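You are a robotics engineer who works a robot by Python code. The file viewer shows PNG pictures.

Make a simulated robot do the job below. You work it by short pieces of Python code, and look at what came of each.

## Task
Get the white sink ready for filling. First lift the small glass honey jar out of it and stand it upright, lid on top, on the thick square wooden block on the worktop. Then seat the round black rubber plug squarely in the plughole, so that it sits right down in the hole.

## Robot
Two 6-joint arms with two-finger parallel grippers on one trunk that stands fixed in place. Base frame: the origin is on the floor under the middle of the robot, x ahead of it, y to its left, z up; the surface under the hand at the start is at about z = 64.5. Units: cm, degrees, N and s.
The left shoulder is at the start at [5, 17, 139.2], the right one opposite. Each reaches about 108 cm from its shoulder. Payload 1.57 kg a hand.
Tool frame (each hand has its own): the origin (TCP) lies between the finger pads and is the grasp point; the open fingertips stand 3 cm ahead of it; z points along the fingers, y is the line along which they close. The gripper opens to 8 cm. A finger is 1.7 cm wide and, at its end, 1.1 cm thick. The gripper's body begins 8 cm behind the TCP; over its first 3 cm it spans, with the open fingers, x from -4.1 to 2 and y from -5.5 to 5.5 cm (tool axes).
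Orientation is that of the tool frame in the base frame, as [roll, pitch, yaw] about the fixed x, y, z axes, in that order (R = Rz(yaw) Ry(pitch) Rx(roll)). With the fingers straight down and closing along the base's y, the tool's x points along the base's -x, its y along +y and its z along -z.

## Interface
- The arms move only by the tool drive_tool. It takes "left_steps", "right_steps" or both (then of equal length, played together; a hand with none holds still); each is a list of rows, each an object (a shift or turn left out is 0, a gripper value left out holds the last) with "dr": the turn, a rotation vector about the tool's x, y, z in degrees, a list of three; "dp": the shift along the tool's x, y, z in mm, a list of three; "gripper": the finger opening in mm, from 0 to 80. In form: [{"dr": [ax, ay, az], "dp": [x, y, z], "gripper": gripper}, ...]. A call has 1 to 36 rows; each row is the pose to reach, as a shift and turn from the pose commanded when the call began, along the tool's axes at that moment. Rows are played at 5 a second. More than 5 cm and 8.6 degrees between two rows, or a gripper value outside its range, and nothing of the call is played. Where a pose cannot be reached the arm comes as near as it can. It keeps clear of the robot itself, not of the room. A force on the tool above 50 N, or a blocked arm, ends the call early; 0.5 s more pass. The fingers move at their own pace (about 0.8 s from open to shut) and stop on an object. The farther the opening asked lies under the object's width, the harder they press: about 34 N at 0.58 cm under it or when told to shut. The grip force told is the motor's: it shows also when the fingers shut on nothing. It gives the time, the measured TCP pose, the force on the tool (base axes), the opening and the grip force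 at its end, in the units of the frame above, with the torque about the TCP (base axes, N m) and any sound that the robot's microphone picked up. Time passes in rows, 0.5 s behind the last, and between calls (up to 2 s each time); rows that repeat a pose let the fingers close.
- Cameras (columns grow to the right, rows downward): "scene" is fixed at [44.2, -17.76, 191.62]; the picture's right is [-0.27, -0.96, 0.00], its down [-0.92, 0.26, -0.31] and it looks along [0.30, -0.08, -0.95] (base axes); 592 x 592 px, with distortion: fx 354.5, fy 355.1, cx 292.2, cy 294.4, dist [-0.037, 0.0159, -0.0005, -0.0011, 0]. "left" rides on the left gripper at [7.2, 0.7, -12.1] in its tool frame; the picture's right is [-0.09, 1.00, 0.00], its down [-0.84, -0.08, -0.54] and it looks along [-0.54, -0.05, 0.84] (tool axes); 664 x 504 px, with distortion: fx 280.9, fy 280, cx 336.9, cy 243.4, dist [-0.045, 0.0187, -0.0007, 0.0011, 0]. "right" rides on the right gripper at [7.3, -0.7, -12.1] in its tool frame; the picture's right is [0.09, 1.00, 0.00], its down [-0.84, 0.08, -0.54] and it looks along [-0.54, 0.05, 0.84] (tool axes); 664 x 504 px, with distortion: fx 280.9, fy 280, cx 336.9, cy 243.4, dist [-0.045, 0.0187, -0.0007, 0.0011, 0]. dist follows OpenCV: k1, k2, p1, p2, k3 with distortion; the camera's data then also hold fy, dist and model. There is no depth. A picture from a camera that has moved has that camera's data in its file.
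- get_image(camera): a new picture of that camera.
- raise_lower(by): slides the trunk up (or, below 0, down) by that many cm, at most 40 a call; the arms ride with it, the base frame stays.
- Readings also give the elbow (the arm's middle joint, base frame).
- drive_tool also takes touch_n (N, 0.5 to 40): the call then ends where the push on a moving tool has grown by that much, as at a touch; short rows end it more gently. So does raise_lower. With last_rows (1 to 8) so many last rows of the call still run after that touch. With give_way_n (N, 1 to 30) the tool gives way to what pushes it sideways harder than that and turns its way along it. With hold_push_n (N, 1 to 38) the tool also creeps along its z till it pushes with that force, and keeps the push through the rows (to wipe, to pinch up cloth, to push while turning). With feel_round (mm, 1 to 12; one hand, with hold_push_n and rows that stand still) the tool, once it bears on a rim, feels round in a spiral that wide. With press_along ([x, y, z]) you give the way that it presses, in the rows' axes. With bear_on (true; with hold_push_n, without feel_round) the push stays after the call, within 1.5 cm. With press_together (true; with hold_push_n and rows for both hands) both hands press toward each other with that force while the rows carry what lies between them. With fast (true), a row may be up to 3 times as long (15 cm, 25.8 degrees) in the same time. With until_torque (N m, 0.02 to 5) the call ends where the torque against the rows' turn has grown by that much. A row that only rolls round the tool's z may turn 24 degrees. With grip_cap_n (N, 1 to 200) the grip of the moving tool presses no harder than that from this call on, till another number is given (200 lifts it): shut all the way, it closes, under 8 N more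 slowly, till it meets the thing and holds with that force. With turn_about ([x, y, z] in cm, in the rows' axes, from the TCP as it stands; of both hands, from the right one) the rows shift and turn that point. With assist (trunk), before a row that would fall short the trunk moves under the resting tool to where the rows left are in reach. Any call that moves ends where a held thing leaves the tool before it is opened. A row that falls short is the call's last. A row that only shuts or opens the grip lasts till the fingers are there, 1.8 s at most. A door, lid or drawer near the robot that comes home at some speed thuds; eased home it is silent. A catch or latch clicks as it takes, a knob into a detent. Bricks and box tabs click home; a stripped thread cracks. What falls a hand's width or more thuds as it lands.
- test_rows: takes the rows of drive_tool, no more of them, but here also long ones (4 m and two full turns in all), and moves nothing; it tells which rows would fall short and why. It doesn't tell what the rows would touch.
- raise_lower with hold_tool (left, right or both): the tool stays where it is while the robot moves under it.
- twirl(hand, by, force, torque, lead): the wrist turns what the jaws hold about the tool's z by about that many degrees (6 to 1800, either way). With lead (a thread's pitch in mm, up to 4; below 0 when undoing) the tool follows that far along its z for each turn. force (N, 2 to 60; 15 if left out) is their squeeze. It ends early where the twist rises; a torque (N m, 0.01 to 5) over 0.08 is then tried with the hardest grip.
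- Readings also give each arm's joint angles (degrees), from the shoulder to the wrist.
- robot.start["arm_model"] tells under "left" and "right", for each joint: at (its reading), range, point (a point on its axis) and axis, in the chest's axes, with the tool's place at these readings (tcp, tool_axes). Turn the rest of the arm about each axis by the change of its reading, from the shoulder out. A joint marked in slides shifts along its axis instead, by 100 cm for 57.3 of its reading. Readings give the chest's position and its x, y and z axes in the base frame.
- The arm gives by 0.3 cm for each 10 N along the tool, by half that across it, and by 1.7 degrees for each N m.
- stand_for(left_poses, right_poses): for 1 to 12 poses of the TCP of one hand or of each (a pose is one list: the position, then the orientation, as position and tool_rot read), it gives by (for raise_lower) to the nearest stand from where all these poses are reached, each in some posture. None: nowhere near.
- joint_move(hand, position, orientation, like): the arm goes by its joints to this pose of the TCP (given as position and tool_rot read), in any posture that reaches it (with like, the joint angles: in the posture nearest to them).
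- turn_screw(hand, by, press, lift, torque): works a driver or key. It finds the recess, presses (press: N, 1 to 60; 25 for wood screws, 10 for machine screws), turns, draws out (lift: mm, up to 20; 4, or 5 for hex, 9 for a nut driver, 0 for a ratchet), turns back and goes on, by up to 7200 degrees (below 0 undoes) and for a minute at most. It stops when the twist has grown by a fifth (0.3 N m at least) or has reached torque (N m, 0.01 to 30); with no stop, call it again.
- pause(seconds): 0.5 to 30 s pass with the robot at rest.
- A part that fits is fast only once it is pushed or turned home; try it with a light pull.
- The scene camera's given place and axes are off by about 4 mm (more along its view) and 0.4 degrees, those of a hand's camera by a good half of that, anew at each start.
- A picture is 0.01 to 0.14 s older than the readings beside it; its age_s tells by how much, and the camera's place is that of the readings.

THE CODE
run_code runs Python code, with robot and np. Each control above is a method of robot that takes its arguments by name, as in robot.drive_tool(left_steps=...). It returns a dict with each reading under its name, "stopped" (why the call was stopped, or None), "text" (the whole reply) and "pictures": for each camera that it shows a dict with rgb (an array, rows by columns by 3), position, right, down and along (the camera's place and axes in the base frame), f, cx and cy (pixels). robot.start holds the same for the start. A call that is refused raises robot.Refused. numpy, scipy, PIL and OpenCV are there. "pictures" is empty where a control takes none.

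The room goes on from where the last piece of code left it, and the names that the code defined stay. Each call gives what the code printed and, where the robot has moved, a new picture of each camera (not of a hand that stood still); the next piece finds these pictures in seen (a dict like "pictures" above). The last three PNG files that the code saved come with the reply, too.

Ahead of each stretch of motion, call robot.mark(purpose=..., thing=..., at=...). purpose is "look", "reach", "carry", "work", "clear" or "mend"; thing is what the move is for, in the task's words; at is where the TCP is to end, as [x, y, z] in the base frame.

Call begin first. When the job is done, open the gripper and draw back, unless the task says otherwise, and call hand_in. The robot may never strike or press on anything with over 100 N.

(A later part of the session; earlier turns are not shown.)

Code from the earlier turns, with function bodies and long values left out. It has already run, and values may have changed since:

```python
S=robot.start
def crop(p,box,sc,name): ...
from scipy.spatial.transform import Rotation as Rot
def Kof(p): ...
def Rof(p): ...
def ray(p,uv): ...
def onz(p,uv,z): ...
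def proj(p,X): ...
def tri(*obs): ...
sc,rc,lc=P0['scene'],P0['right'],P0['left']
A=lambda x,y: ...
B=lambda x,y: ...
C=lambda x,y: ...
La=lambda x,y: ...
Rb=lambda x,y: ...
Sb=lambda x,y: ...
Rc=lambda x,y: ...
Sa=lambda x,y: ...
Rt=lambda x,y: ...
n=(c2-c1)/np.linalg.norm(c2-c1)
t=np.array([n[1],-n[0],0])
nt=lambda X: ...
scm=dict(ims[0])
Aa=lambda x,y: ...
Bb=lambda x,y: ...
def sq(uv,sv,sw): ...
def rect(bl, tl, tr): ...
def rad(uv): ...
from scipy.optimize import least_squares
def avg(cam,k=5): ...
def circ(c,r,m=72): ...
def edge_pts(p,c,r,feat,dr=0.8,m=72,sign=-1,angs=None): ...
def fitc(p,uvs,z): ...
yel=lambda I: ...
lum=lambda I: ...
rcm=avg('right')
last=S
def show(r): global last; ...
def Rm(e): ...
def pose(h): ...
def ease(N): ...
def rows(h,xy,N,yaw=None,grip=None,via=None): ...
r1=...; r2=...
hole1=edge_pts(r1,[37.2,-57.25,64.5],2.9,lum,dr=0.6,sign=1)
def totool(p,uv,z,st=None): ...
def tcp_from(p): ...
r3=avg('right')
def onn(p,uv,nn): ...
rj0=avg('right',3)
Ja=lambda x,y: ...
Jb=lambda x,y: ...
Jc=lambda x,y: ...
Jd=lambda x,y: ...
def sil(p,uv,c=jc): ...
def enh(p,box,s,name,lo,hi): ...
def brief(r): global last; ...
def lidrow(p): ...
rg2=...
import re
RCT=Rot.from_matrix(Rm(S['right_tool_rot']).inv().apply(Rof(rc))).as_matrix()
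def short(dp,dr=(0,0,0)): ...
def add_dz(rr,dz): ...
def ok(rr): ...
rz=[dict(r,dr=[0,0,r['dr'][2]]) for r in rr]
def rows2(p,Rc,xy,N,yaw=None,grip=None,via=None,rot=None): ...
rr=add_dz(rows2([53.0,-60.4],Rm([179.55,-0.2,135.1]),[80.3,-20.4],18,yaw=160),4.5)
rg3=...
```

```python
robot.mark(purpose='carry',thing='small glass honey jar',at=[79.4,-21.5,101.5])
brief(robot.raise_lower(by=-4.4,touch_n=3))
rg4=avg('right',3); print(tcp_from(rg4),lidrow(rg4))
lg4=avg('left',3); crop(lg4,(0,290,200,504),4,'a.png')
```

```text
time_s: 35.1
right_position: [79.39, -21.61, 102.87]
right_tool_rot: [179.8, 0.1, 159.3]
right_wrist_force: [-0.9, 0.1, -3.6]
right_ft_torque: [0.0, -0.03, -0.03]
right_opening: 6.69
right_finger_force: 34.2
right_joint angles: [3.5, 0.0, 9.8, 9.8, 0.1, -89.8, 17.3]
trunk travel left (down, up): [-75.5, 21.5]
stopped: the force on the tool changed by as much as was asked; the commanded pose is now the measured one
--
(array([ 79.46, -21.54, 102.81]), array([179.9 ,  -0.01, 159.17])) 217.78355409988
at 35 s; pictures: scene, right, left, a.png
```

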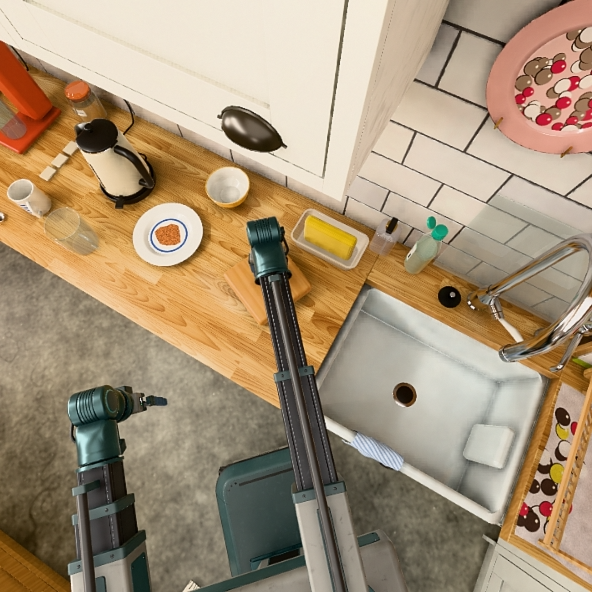

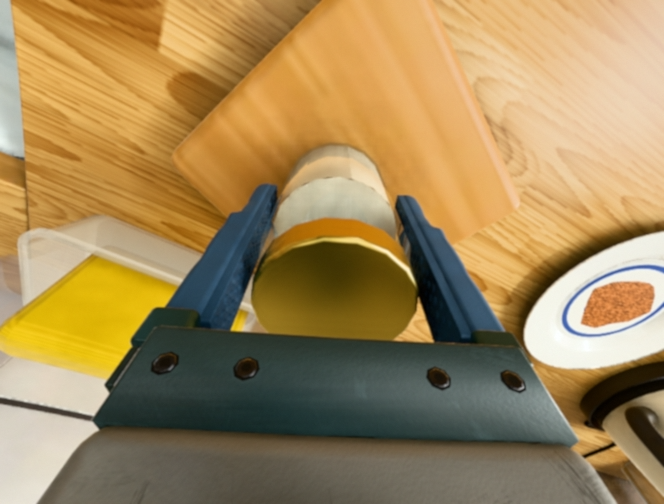

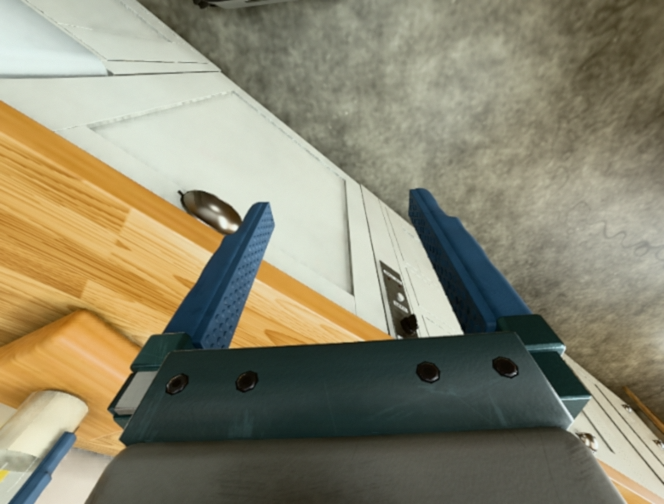

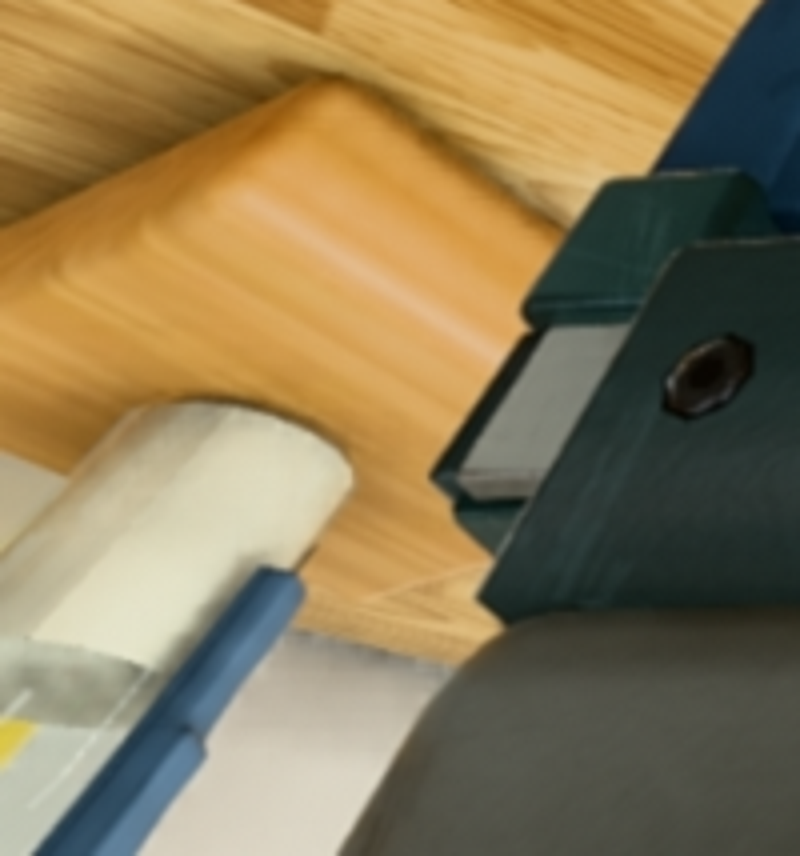

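```python
Lb=lambda x,y:(x/4-.5,290+y/4-.5)
pts=[Lb(*q) for q in ((150,405),(200,400),(250,407),(300,424),(335,447),(352,475))]
for z in (94.5,95,95.5,96,96.5,97):
    print(z,[round(np.linalg.norm(onz(lg4,q,z)[:2]-[79.43,-21.55]),2) for q in pts])
print('block right corner',tri((rg4,(173,156)),(rg3,(190,150)),(sc,C(603,530))))
print('block left corner',tri((rg4,(520,205)),(rg3,(506,196)),(sc,C(175,470)),(lc,La(600,742))))
print('block near',tri((sc,C(350,712)),(rc,Rb(508,345)),(lc,La(50,175)),(lg4,Lb(235,185))))
print('sink floor corner',tri((rc,B(886,810)),(r3,(500,228)),(rj0,(541,269)),(r2,(465,181))))
```

```text
94.5 [np.float64(5.02), np.float64(3.16), np.float64(2.02), np.float64(2.34), np.float64(3.81), np.float64(5.78)]
95 [np.float64(3.91), np.float64(2.12), np.float64(0.75), np.float64(1.41), np.float64(2.96), np.float64(4.77)]
95.5 [np.float64(3.01), np.float64(1.57), np.float64(0.67), np.float64(1.37), np.float64(2.55), np.float64(3.97)]
96 [np.float64(2.55), np.float64(1.97), np.float64(1.93), np.float64(2.27), np.float64(2.77), np.float64(3.54)]
96.5 [np.float64(2.76), np.float64(2.97), np.float64(3.21), np.float64(3.44), np.float64(3.51), np.float64(3.6)]
97 [np.float64(3.52), np.float64(4.15), np.float64(4.51), np.float64(4.67), np.float64(4.53), np.float64(4.13)]
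block right corner (array([ 74.62, -31.51,  96.45]), [0.29, 0.15, 0.43])
block left corner (array([85.22, -8.58, 95.56]), [0.36, 0.26, 0.5, 0.18])
block near (array([ 68.69, -15.22,  95.33]), [0.22, 0.36, 0.3, 0.17])
sink floor corner (array([ 70.9 , -51.26,  65.04]), [0.29, 0.2, 0.21, 0.28])
at 35 s; pictures: none, as the robot has not moved
```

```python
brief(robot.raise_lower(by=-1.2,touch_n=5))
rg5=avg('right',3); print(tcp_from(rg5),lidrow(rg5))
lg5=avg('left',3); crop(lg5,(0,290,200,504),4,'a.png')
```

```text
time_s: 36.0
right_position: [79.35, -21.6, 102.91]
right_tool_rot: [179.8, 0.1, 159.2]
right_wrist_force: [0.1, 0.0, -3.4]
right_ft_torque: [0.02, 0.01, -0.06]
right_opening: 6.69
right_finger_force: 34.0
right_joint angles: [3.5, 0.0, 9.8, 9.8, 0.1, -89.8, 17.3]
trunk travel left (down, up): [-75.5, 21.5]
stopped: the force on the tool changed by as much as was asked; the commanded pose is now the measured one
--
(array([ 79.42, -21.54, 102.85]), array([179.85,  -0.02, 159.15])) 217.77055918072506
at 36 s; pictures: scene, a.png
```

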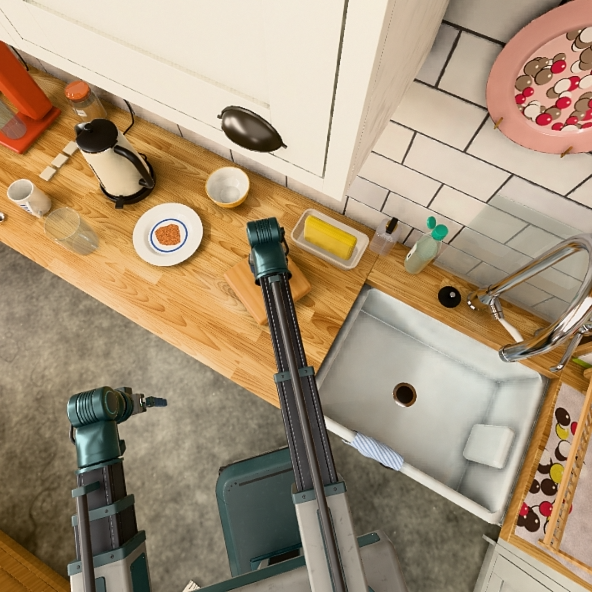

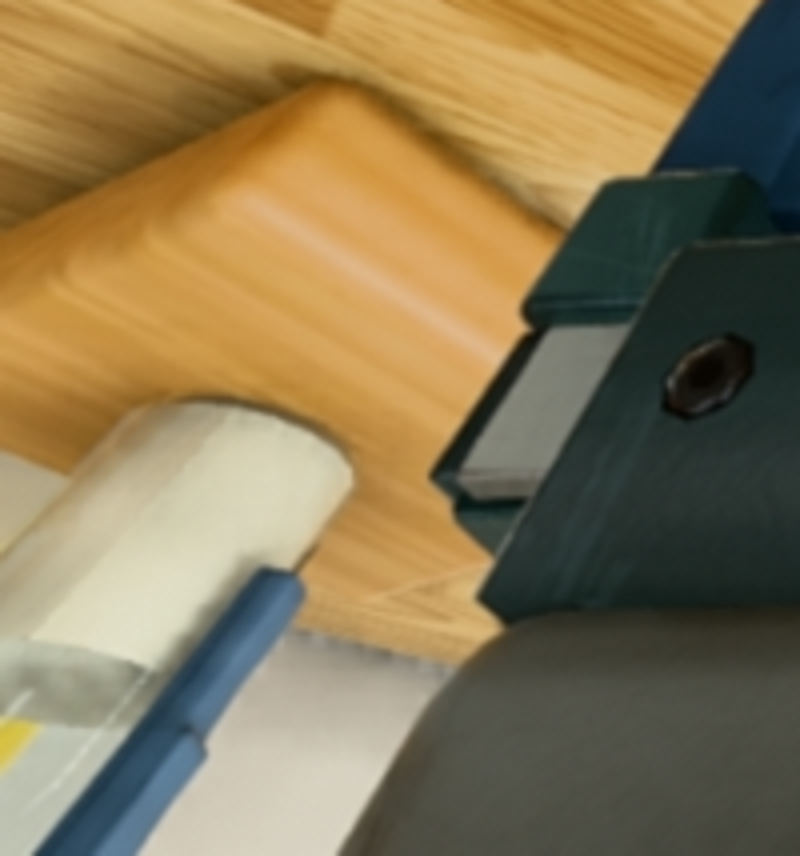

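```python
robot.mark(purpose='clear',thing='small glass honey jar',at=[79.4,-21.5,113])
brief(robot.drive_tool(right_steps=[{'gripper':80}]))
if last['right_opening']>7.8:
    brief(robot.raise_lower(by=10.2))
r6=avg('right'); print(tcp_from(r6))
crop(r6,(0,0,664,504),1.5,'a.png')
```

```text
time_s: 36.5
right_position: [79.25, -21.54, 102.95]
right_tool_rot: [179.9, 0.0, 159.2]
right_wrist_force: [-0.5, -0.6, 0.3]
right_mean force: [0.04, -0.04, -1.77]
right_ft_torque: [0.01, -0.02, 0.02]
right_opening: 8.0
right_finger_force: 0.1
right_joint angles: [3.5, 0.0, 9.8, 9.8, 0.1, -89.9, 17.3]
trunk travel left (down, up): [-75.5, 21.5]
--
time_s: 38.3
right_position: [79.41, -21.53, 112.98]
right_tool_rot: [179.9, 0.0, 159.2]
right_wrist_force: [0.2, -0.7, 0.7]
right_ft_torque: [0.01, -0.01, -0.02]
right_opening: 8.0
right_finger_force: 0.1
right_joint angles: [3.5, 0.0, 9.8, 9.8, 0.1, -89.9, 17.2]
trunk travel left (down, up): [-85.7, 11.3]
--
(array([ 79.51, -21.56, 113.04]), array([179.85,  -0.06, 159.2 ]))
at 38 s; pictures: scene, right, left, a.png
```

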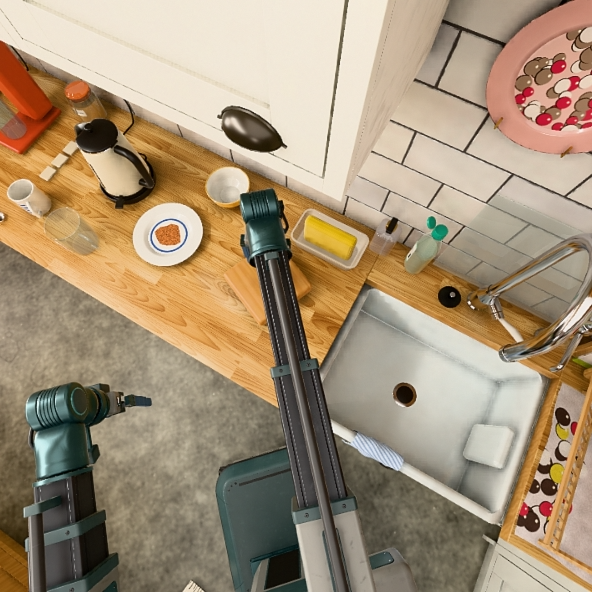

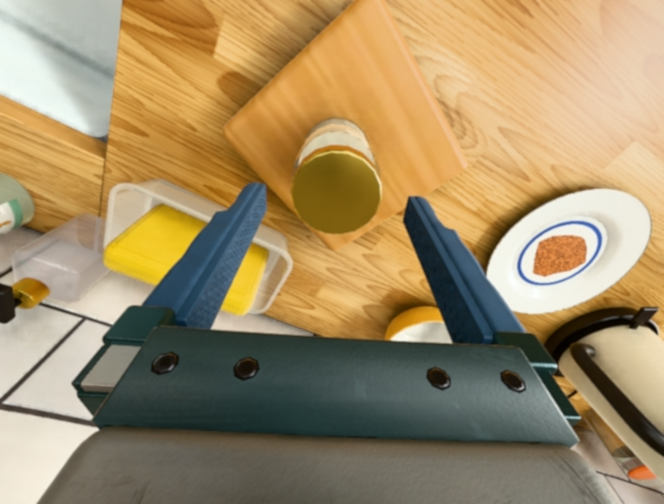

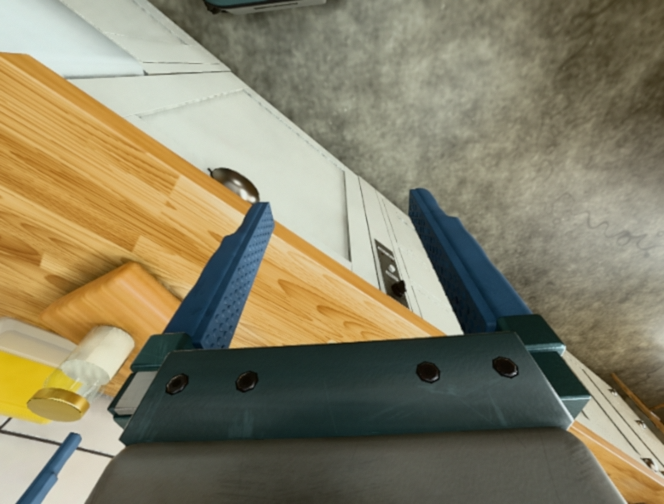

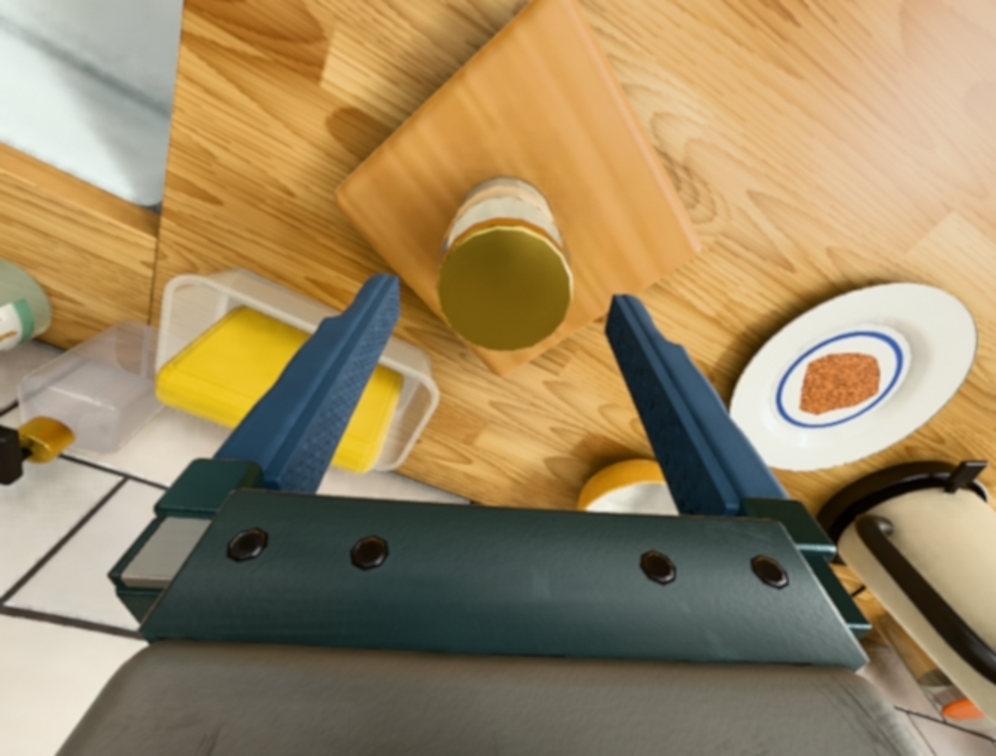

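```python
pl1=edge_pts(r1,onz(r1,(318,221),91.3),3.1,lum,dr=0.7,sign=1)
pl0=edge_pts(rcm,onz(rc,B(366,823),91.3),3.1,lum,dr=0.7,sign=1,angs=np.arange(100,330,5))
pls=edge_pts(scm,onz(sc,A(593,409),91.3),3.1,lum,dr=0.7,sign=1)
for z in (90,91,92): 
    print(z,fitc(r1,pl1,z),fitc(rcm,pl0,z),fitc(scm,pls,z))
for z in (92,93,94,95,96): print('knob',z,onz(r1,(317.5,228.5),z),onz(rcm,(170+36.3-.5,165+49.3-.5),z),onz(scm,(425+442/16-.5,272+361/16-.5),z))
g=dict(r1); g['rgb']=255*(r1['rgb']/255)**0.55
crop(g,(285,190,355,250),14,'a.png')
crop(r1,(0,0,330,350),3,'b.png')
s3=avg('scene'); crop(s3,(425,220,592,390),6,'c.png')
```

```text
90 (array([ 62.  , -72.22,   3.56]), np.float64(0.029378571242315354)) (array([ 62.26, -72.68,   3.66]), np.float64(0.02697243416071604)) (array([ 62.35, -72.24,   3.51]), np.float64(0.04230335442749533))
91 (array([ 61.63, -71.82,   3.47]), np.float64(0.02863269409903446)) (array([ 61.74, -72.23,   3.56]), np.float64(0.026321895592663846)) (array([ 62.18, -71.7 ,   3.48]), np.float64(0.041846214761786626))
92 (array([ 61.27, -71.41,   3.38]), np.float64(0.027816971747712138)) (array([ 61.22, -71.78,   3.47]), np.float64(0.025668731106707865)) (array([ 62.  , -71.17,   3.44]), np.float64(0.04138838965158009))
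knob 92 [ 62.14 -72.3   92.  ] [ 62.28 -72.91  92.  ] [ 62.44 -72.37  92.  ]
knob 93 [ 61.75 -71.87  93.  ] [ 61.73 -72.43  93.  ] [ 62.26 -71.83  93.  ]
knob 94 [ 61.36 -71.44  94.  ] [ 61.18 -71.95  94.  ] [ 62.07 -71.28  94.  ]
knob 95 [ 60.97 -71.01  95.  ] [ 60.63 -71.48  95.  ] [ 61.89 -70.73  95.  ]
knob 96 [ 60.58 -70.58  96.  ] [ 60.08 -71.    96.  ] [ 61.71 -70.18  96.  ]
at 38 s; pictures: a.png, b.png, c.png
```

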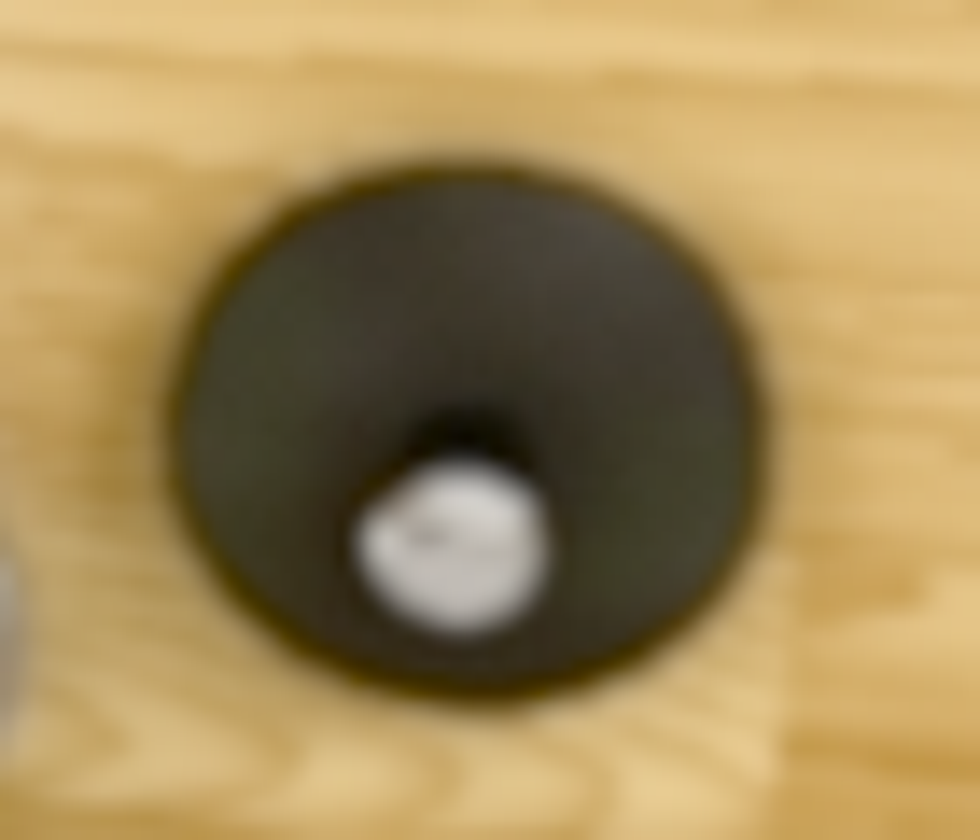

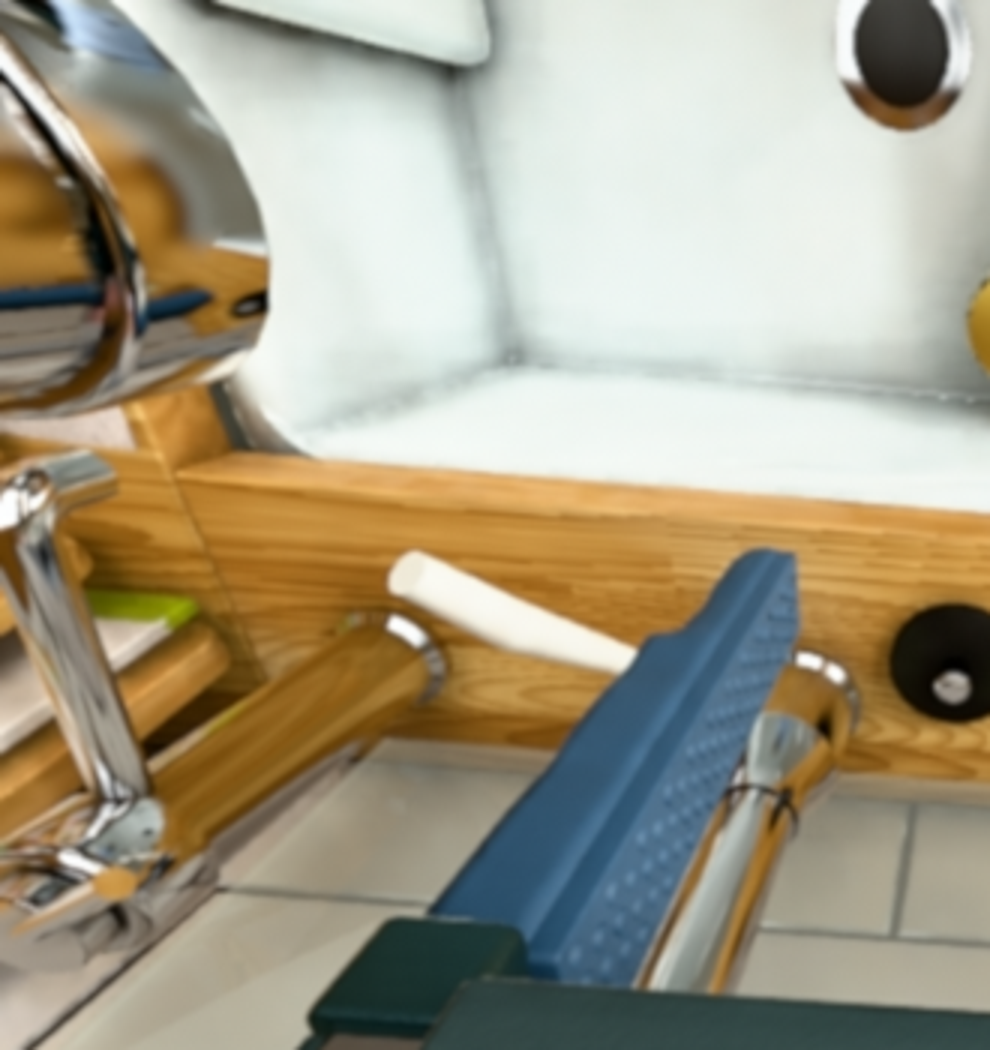

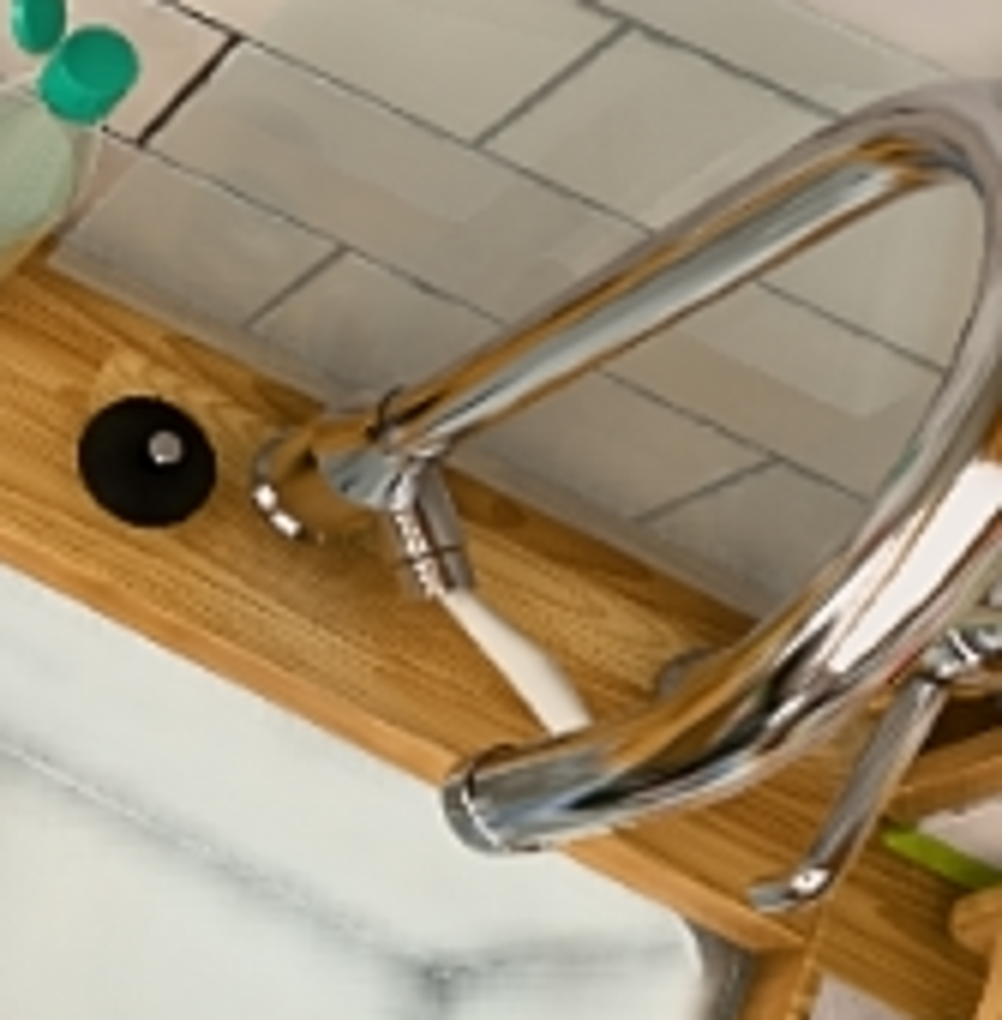

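```python
Sc=lambda x,y:(425+x/6-.5,220+y/6-.5)
R1=lambda x,y:(x/3-.5,y/3-.5)
def cylfit(obs,x0):
    def f(q):
        out=[]
        for p,uv in obs:
            o,d=ray(p,uv); d2=d[:2]/np.linalg.norm(d[:2]); e=q[:2]-o[:2]
            out.append(abs(d2[0]*e[1]-d2[1]*e[0])-q[2])
        return out
    r=least_squares(f,x0); return nt(np.array([*r.x[:2],0]))[:2],r.x,np.round(f(r.x),2)
print('riser',cylfit([(s3,Sc(500,328)),(s3,Sc(800,135)),(s3,Sc(600,372)),(s3,Sc(850,222)),(rcm,Rt(300,722)),(rcm,Rt(0,908)),(rcm,Rt(400,802)),(rcm,Rt(0,1078)),(r1,R1(728,990))],[58.8,-81,1.6]))
print('body',cylfit([(s3,Sc(325,410)),(s3,Sc(370,505)),(rcm,Rt(440,615)),(rcm,Rt(540,725)),(r1,R1(835,760))],[58.8,-81,2.5]))
sp=cylfit([(s3,Sc(480,752)),(s3,Sc(520,855)),(rcm,Rt(100,382)),(r1,R1(60,415))],[41.5,-63.5,1.8]);print('spout',sp)
for p,uv in ((s3,Sc(470,808)),(rcm,Rt(345,285)),(r1,R1(255,345))):
    print(sil(p,uv,np.array([*sp[1][:2],0])))
def ont(p,uv,tt):
    o,d=ray(p,uv); return o+d*(tt-o@t)/(d@t)
print('arch',[nt(ont(s3,Sc(*q),15.5)) for q in ((940,130),(1000,380),(900,570),(750,720),(600,785),(480,805))])
hole2=edge_pts(rg2,[37.25,-56.9,64.5],2.9,lum,dr=0.6,sign=1,angs=np.arange(-160,70,5))
for z in (62,63,64,64.5,65): print(z,fitc(r1,hole1,z),fitc(rg2,hole2,z))
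crop(rg2,(245,0,330,60),11,'a.png');crop(rcm,(295,0,365,70),12,'b.png');crop(s3,(380,370,430,420),16,'c.png')
```

```text
riser (array([99.52, 15.9 ]), array([ 59.19, -81.56,   1.66]), array([ 0.1 ,  0.2 ,  0.24, -0.1 ,  0.13, -0.27,  0.17, -0.08, -0.38]))
body (array([100.6 ,  16.14]), array([ 59.79, -82.5 ,   2.63]), array([-0.02, -0.08,  0.08,  0.14, -0.11]))
spout (array([74.44, 14.84]), array([ 42.19, -63.1 ,   1.56]), array([ 0.45,  0.01, -0.33, -0.14]))
(np.float64(0.32), np.float64(118.1))
(np.float64(0.71), np.float64(118.7))
(np.float64(1.17), np.float64(119.2))
arch [array([ 98.12,  15.5 , 130.41]), array([ 85.63,  15.5 , 136.75]), array([ 79.86,  15.5 , 135.07]), array([ 76.  ,  15.5 , 130.58]), array([ 75.02,  15.5 , 123.93]), array([ 75.5 ,  15.5 , 116.82])]
62 (array([ 36.9 , -56.72,   3.02]), np.float64(0.025357863792325075)) (array([ 36.89, -57.06,   3.04]), np.float64(0.013924854009482956))
63 (array([ 37.06, -56.72,   2.97]), np.float64(0.025036962093530013)) (array([ 37.08, -57.04,   2.99]), np.float64(0.013642638543853502))
64 (array([ 37.22, -56.71,   2.93]), np.float64(0.02471299606693722)) (array([ 37.27, -57.01,   2.93]), np.float64(0.013379449095569207))
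64.5 (array([ 37.3 , -56.71,   2.91]), np.float64(0.024549068070266022)) (array([ 37.36, -57.  ,   2.9 ]), np.float64(0.013290540296855058))
65 (array([ 37.38, -56.7 ,   2.88]), np.float64(0.02438483095117827)) (array([ 37.45, -56.99,   2.88]), np.float64(0.013201300865768983))
at 38 s; pictures: a.png, b.png, c.png
```

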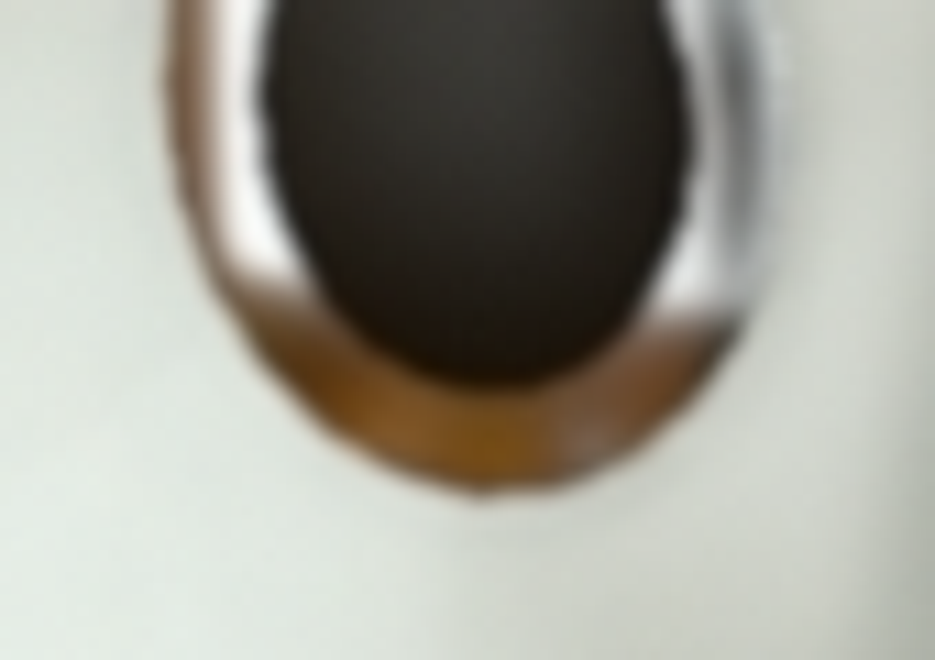

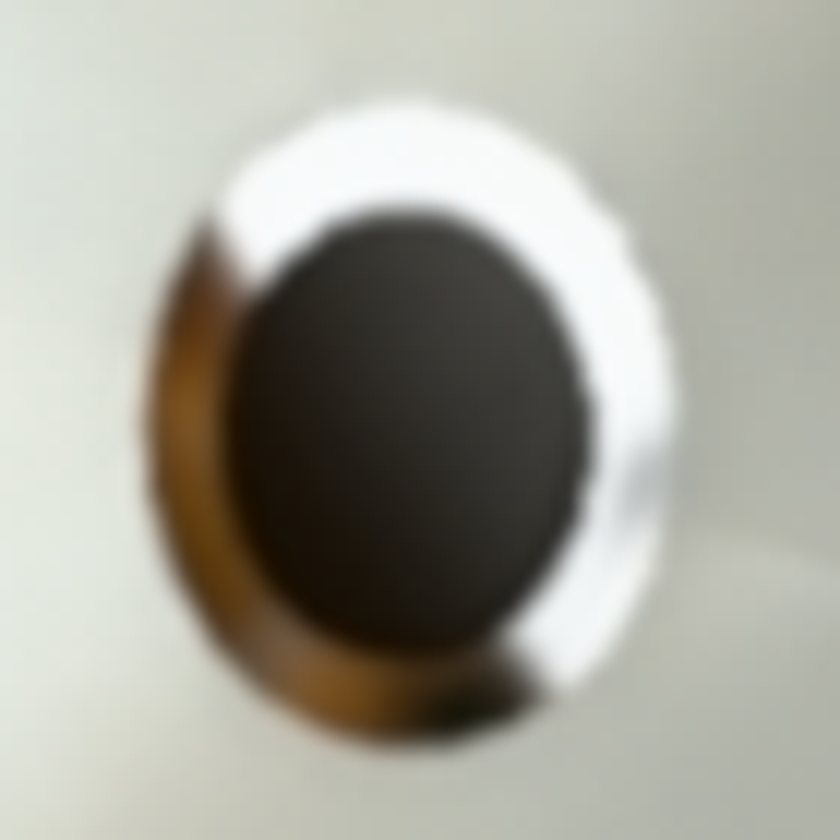

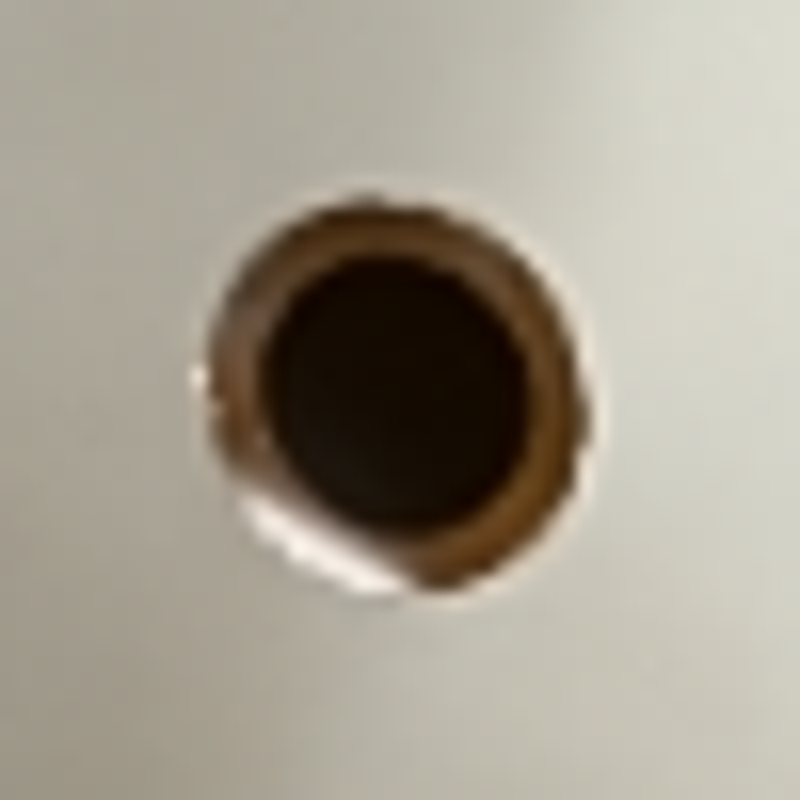

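```python
for q in ((222,282),(275,250),(240,335),(345,238)):
    print(q,[ (onz(sc,Bb(*q),117.1+h)-np.array(S['right_position'])-[0.5,0.5,0]) for h in (8,10,12,14)])
XY=lambda a,b:(a*n+b*t)[:2]
def add_dz2(rr,dz):
    L=np.linalg.norm(rr[-1]['dp'][:2]); e=np.array(rr[-1]['dp'][:2])/max(L,1e-6)
    return [dict(r,dp=[r['dp'][0],r['dp'][1],float(r['dp'][2]+dz*(np.array(r['dp'][:2])@e)/max(L,1e-6))]) for r in rr]
def window(rr):
    return [float(dz) for dz in np.arange(-6,6.1,0.5) if ok(add_dz2(rr,dz))]
rr=rows2([79.4,-21.55],Rm([179.85,0,159.2]),[61.3,-71.5],18,yaw=160,grip=40,via=XY(80,-3))
W=window(rr);print(W, rr[-1], max(np.linalg.norm(np.diff([r['dp'] for r in rr],axis=0),axis=1)))
```

```text
(222, 282) [array([3.81, 1.09, 8.02]), array([ 3.53,  2.15, 10.02]), array([ 3.25,  3.2 , 12.02]), array([ 2.97,  4.25, 14.02])]
(275, 250) [array([ 4.26, -0.74,  8.02]), array([ 3.96,  0.37, 10.02]), array([ 3.67,  1.48, 12.02]), array([ 3.38,  2.58, 14.02])]
(240, 335) [array([2.25, 1.22, 8.02]), array([ 2.02,  2.27, 10.02]), array([ 1.79,  3.32, 12.02]), array([ 1.56,  4.36, 14.02])]
(345, 238) [array([ 4.04, -2.81,  8.02]), array([ 3.75, -1.64, 10.02]), array([ 3.47, -0.47, 12.02]), array([ 3.18,  0.7 , 14.02])]
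[0.0, 0.5, 1.0, 1.5] {'dp': [-8.172480295185874, -531.2179650952171, -1.3907285578008952], 'dr': [0.1499975630521574, 0.0010471975511927452, -0.7999995430708494], 'gripper': 40} 48.14859835286015
at 38 s; pictures: scene
```

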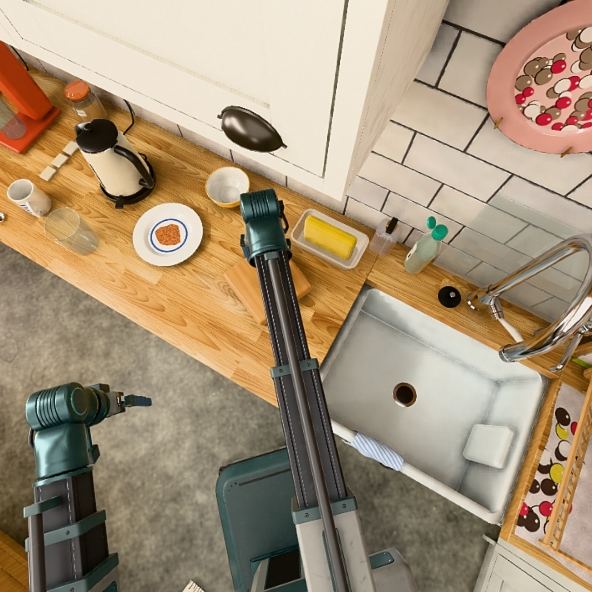

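```python
robot.mark(purpose='reach',thing='round black rubber plug',at=[61.3,-71.5,95.5])
brief(robot.drive_tool(right_steps=add_dz2(rr,0.75)))
r7=avg('right'); print(tcp_from(r7))
s4=avg('scene',3); crop(s4,(425,190,592,390),5,'a.png')
```

```text
time_s: 40.0
right_position: [70.75, -36.44, 113.05]
right_tool_rot: [179.9, 0.0, 159.2]
right_wrist_force: [-0.4, 0.0, 0.2]
right_ft_torque: [0.0, 0.01, 0.03]
right_opening: 4.01
right_finger_force: 0.0
right_joint angles: [16.6, 0.0, 8.1, 8.1, 0.1, -90.0, 4.2]
right hand out of reach, approached as far as the arm can: row 6 (row 6: the arm can't take that pose from this posture; short by 1.2 cm and 0.0 degrees)
trunk travel left (down, up): [-85.7, 11.3]
--
(array([ 70.91, -36.55, 113.23]), array([179.86,  -0.04, 159.11]))
at 40 s; pictures: scene, right, a.png
```

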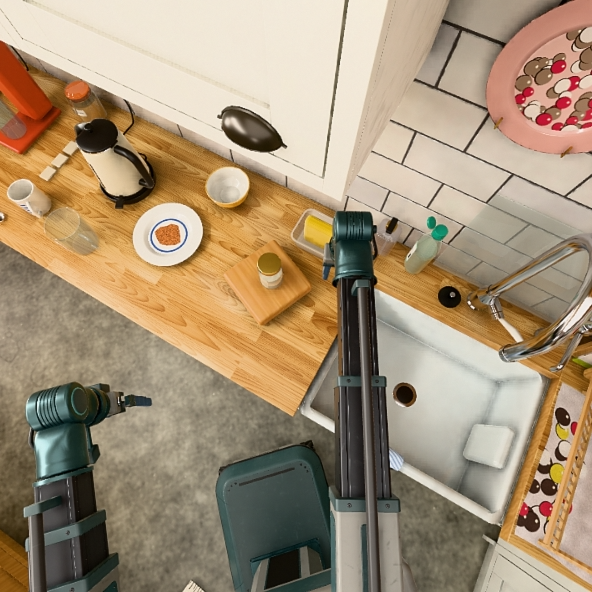

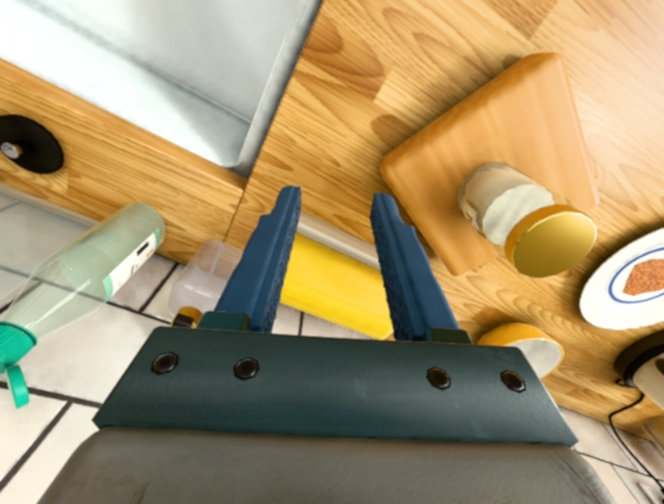

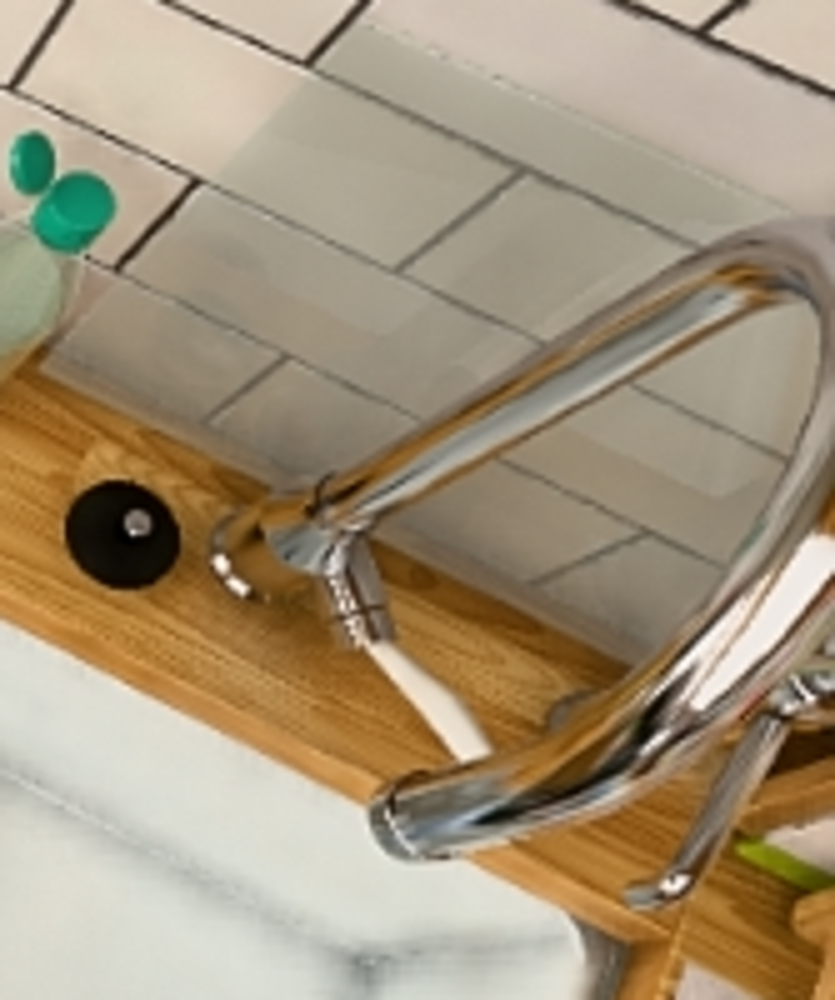

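```python
def zwin(dp,dr=(0,0,0),z0=0):
    # window of dz for the end point, reached by way of the present plane
    good=[]
    for dz in np.arange(-6,6.01,0.25):
        if ok([{'dp':[float(dp[0]),float(dp[1]),float(dz)],'dr':list(map(float,dr))}]): good.append(float(dz))
    return (good[0],good[-1]) if good else None
rr=rows2([70.85,-36.5],Rm([179.88,0,159.15]),[61.3,-71.5],20,yaw=160,grip=40,via=XY(82,1))
for i in (5,9,13,19): print(i,np.round(rr[i]['dp'],1),zwin(rr[i]['dp'],rr[i]['dr']))
# constant offsets
print([float(dz) for dz in np.arange(-4,4.01,0.25) if ok([dict(r,dp=[r['dp'][0],r['dp'][1],float(r['dp'][2]+dz)]) for r in rr])])
print([float(dz) for dz in np.arange(-4,4.01,0.25) if ok([dict(r,dp=[r['dp'][0],r['dp'][1],float(r['dp'][2]+dz)]) for r in rr[:6]])])
g=dict(r7); g['rgb']=255*(r7['rgb']/255)**0.55
crop(g,(0,100,80,190),11,'a.png')
```

```text
5 [  14.5 -103.2   -0.2] (-4.5, 0.25)
9 [  15.  -217.8   -0.5] (-6.0, -2.0)
13 [  -5.6 -308.3   -0.6] (-6.0, -2.75)
19 [ -35.3 -361.1   -0.8] (-6.0, -3.25)
[-3.0, -2.75, -2.5, -2.25, -2.0, -1.75, -1.5, -1.25]
[-3.0, -2.75, -2.5, -2.25, -2.0, -1.75, -1.5, -1.25]
at 40 s; pictures: scene, a.png
```

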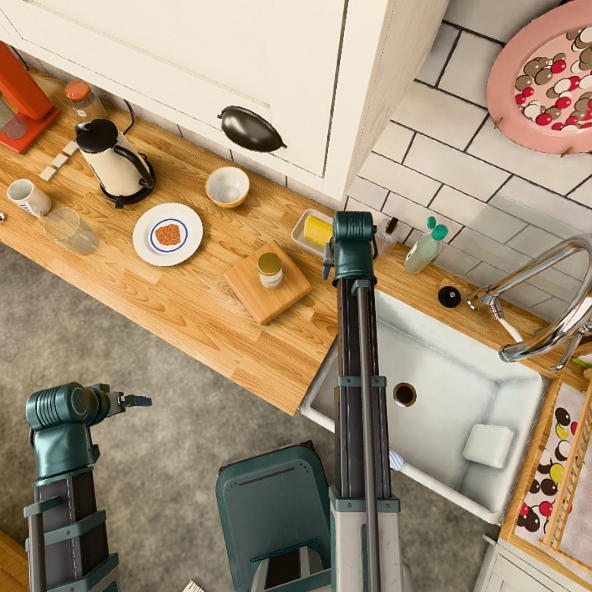

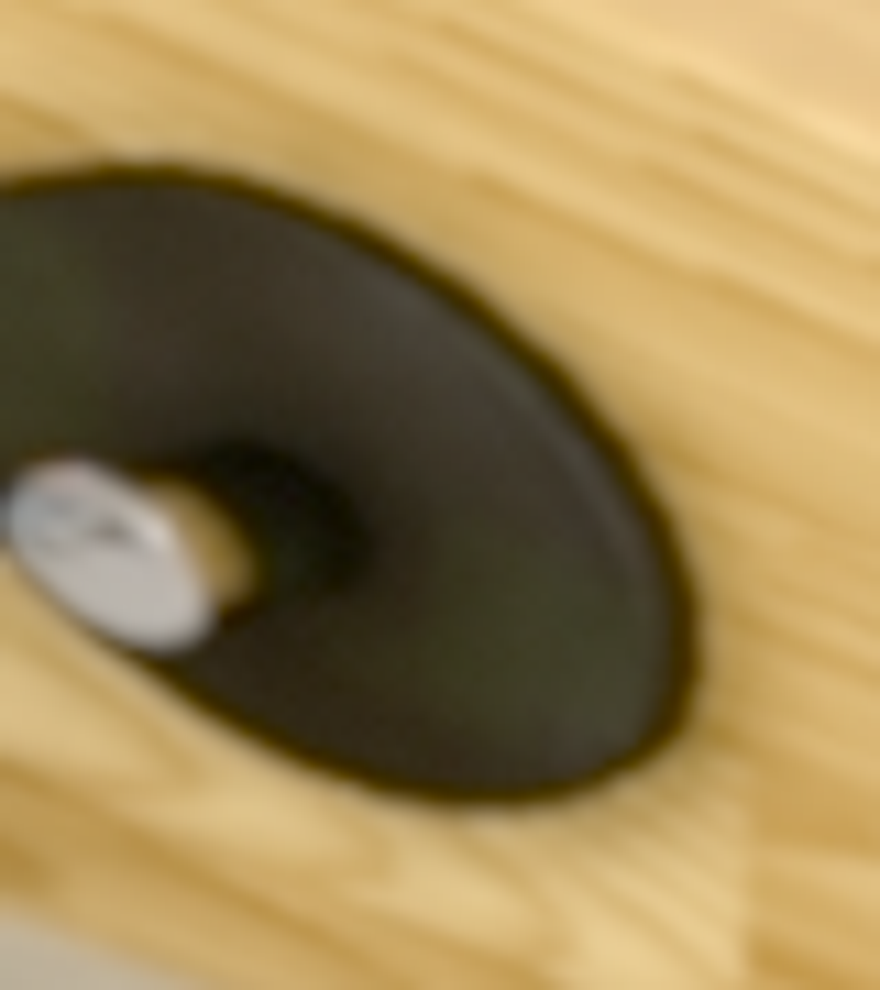

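```python
def off(rr,dz): return [dict(r,dp=[r['dp'][0],r['dp'][1],float(r['dp'][2]+dz)]) for r in rr]
def level(rr):
    best=None
    for lin in (0,-1,1,-2,2,-3,3,-4,4):
        r2_=add_dz2(rr,lin)
        W=[float(dz) for dz in np.arange(-4,4.01,0.25) if ok(off(r2_,dz))]
        if best is None or len(W)>len(best[1]): best=(lin,W,r2_)
        if len(W)>=7: break
    print('level',best[0],best[1])
    return off(best[2],np.mean(best[1])) if best[1] else None
print('knob',tri((r7,(112/11-.5,100+556/11-.5)),(r1,(317.2,228.6))))
brief(robot.drive_tool(right_steps=off(rr,-2.12)))
r8=avg('right'); print(tcp_from(r8))
s4=avg('scene',3); crop(s4,(425,190,592,390),5,'a.png')
```

```text
knob (array([ 61.43, -71.52,  94.17]), [0.17, 0.17])
time_s: 45.1
right_position: [61.26, -71.43, 112.9]
right_tool_rot: [-180.0, 0.3, 160.1]
right_wrist_force: [0.8, 0.8, -0.7]
right_ft_torque: [-0.03, 0.01, 0.02]
right_opening: 4.01
right_finger_force: 0.0
right_joint angles: [44.1, 0.0, 10.9, 10.9, 0.1, -89.6, -24.4]
trunk travel left (down, up): [-85.7, 11.3]
--
(array([ 61.31, -71.5 , 113.12]), array([-179.93,    0.32,  160.16]))
at 45 s; pictures: scene, right, a.png
```

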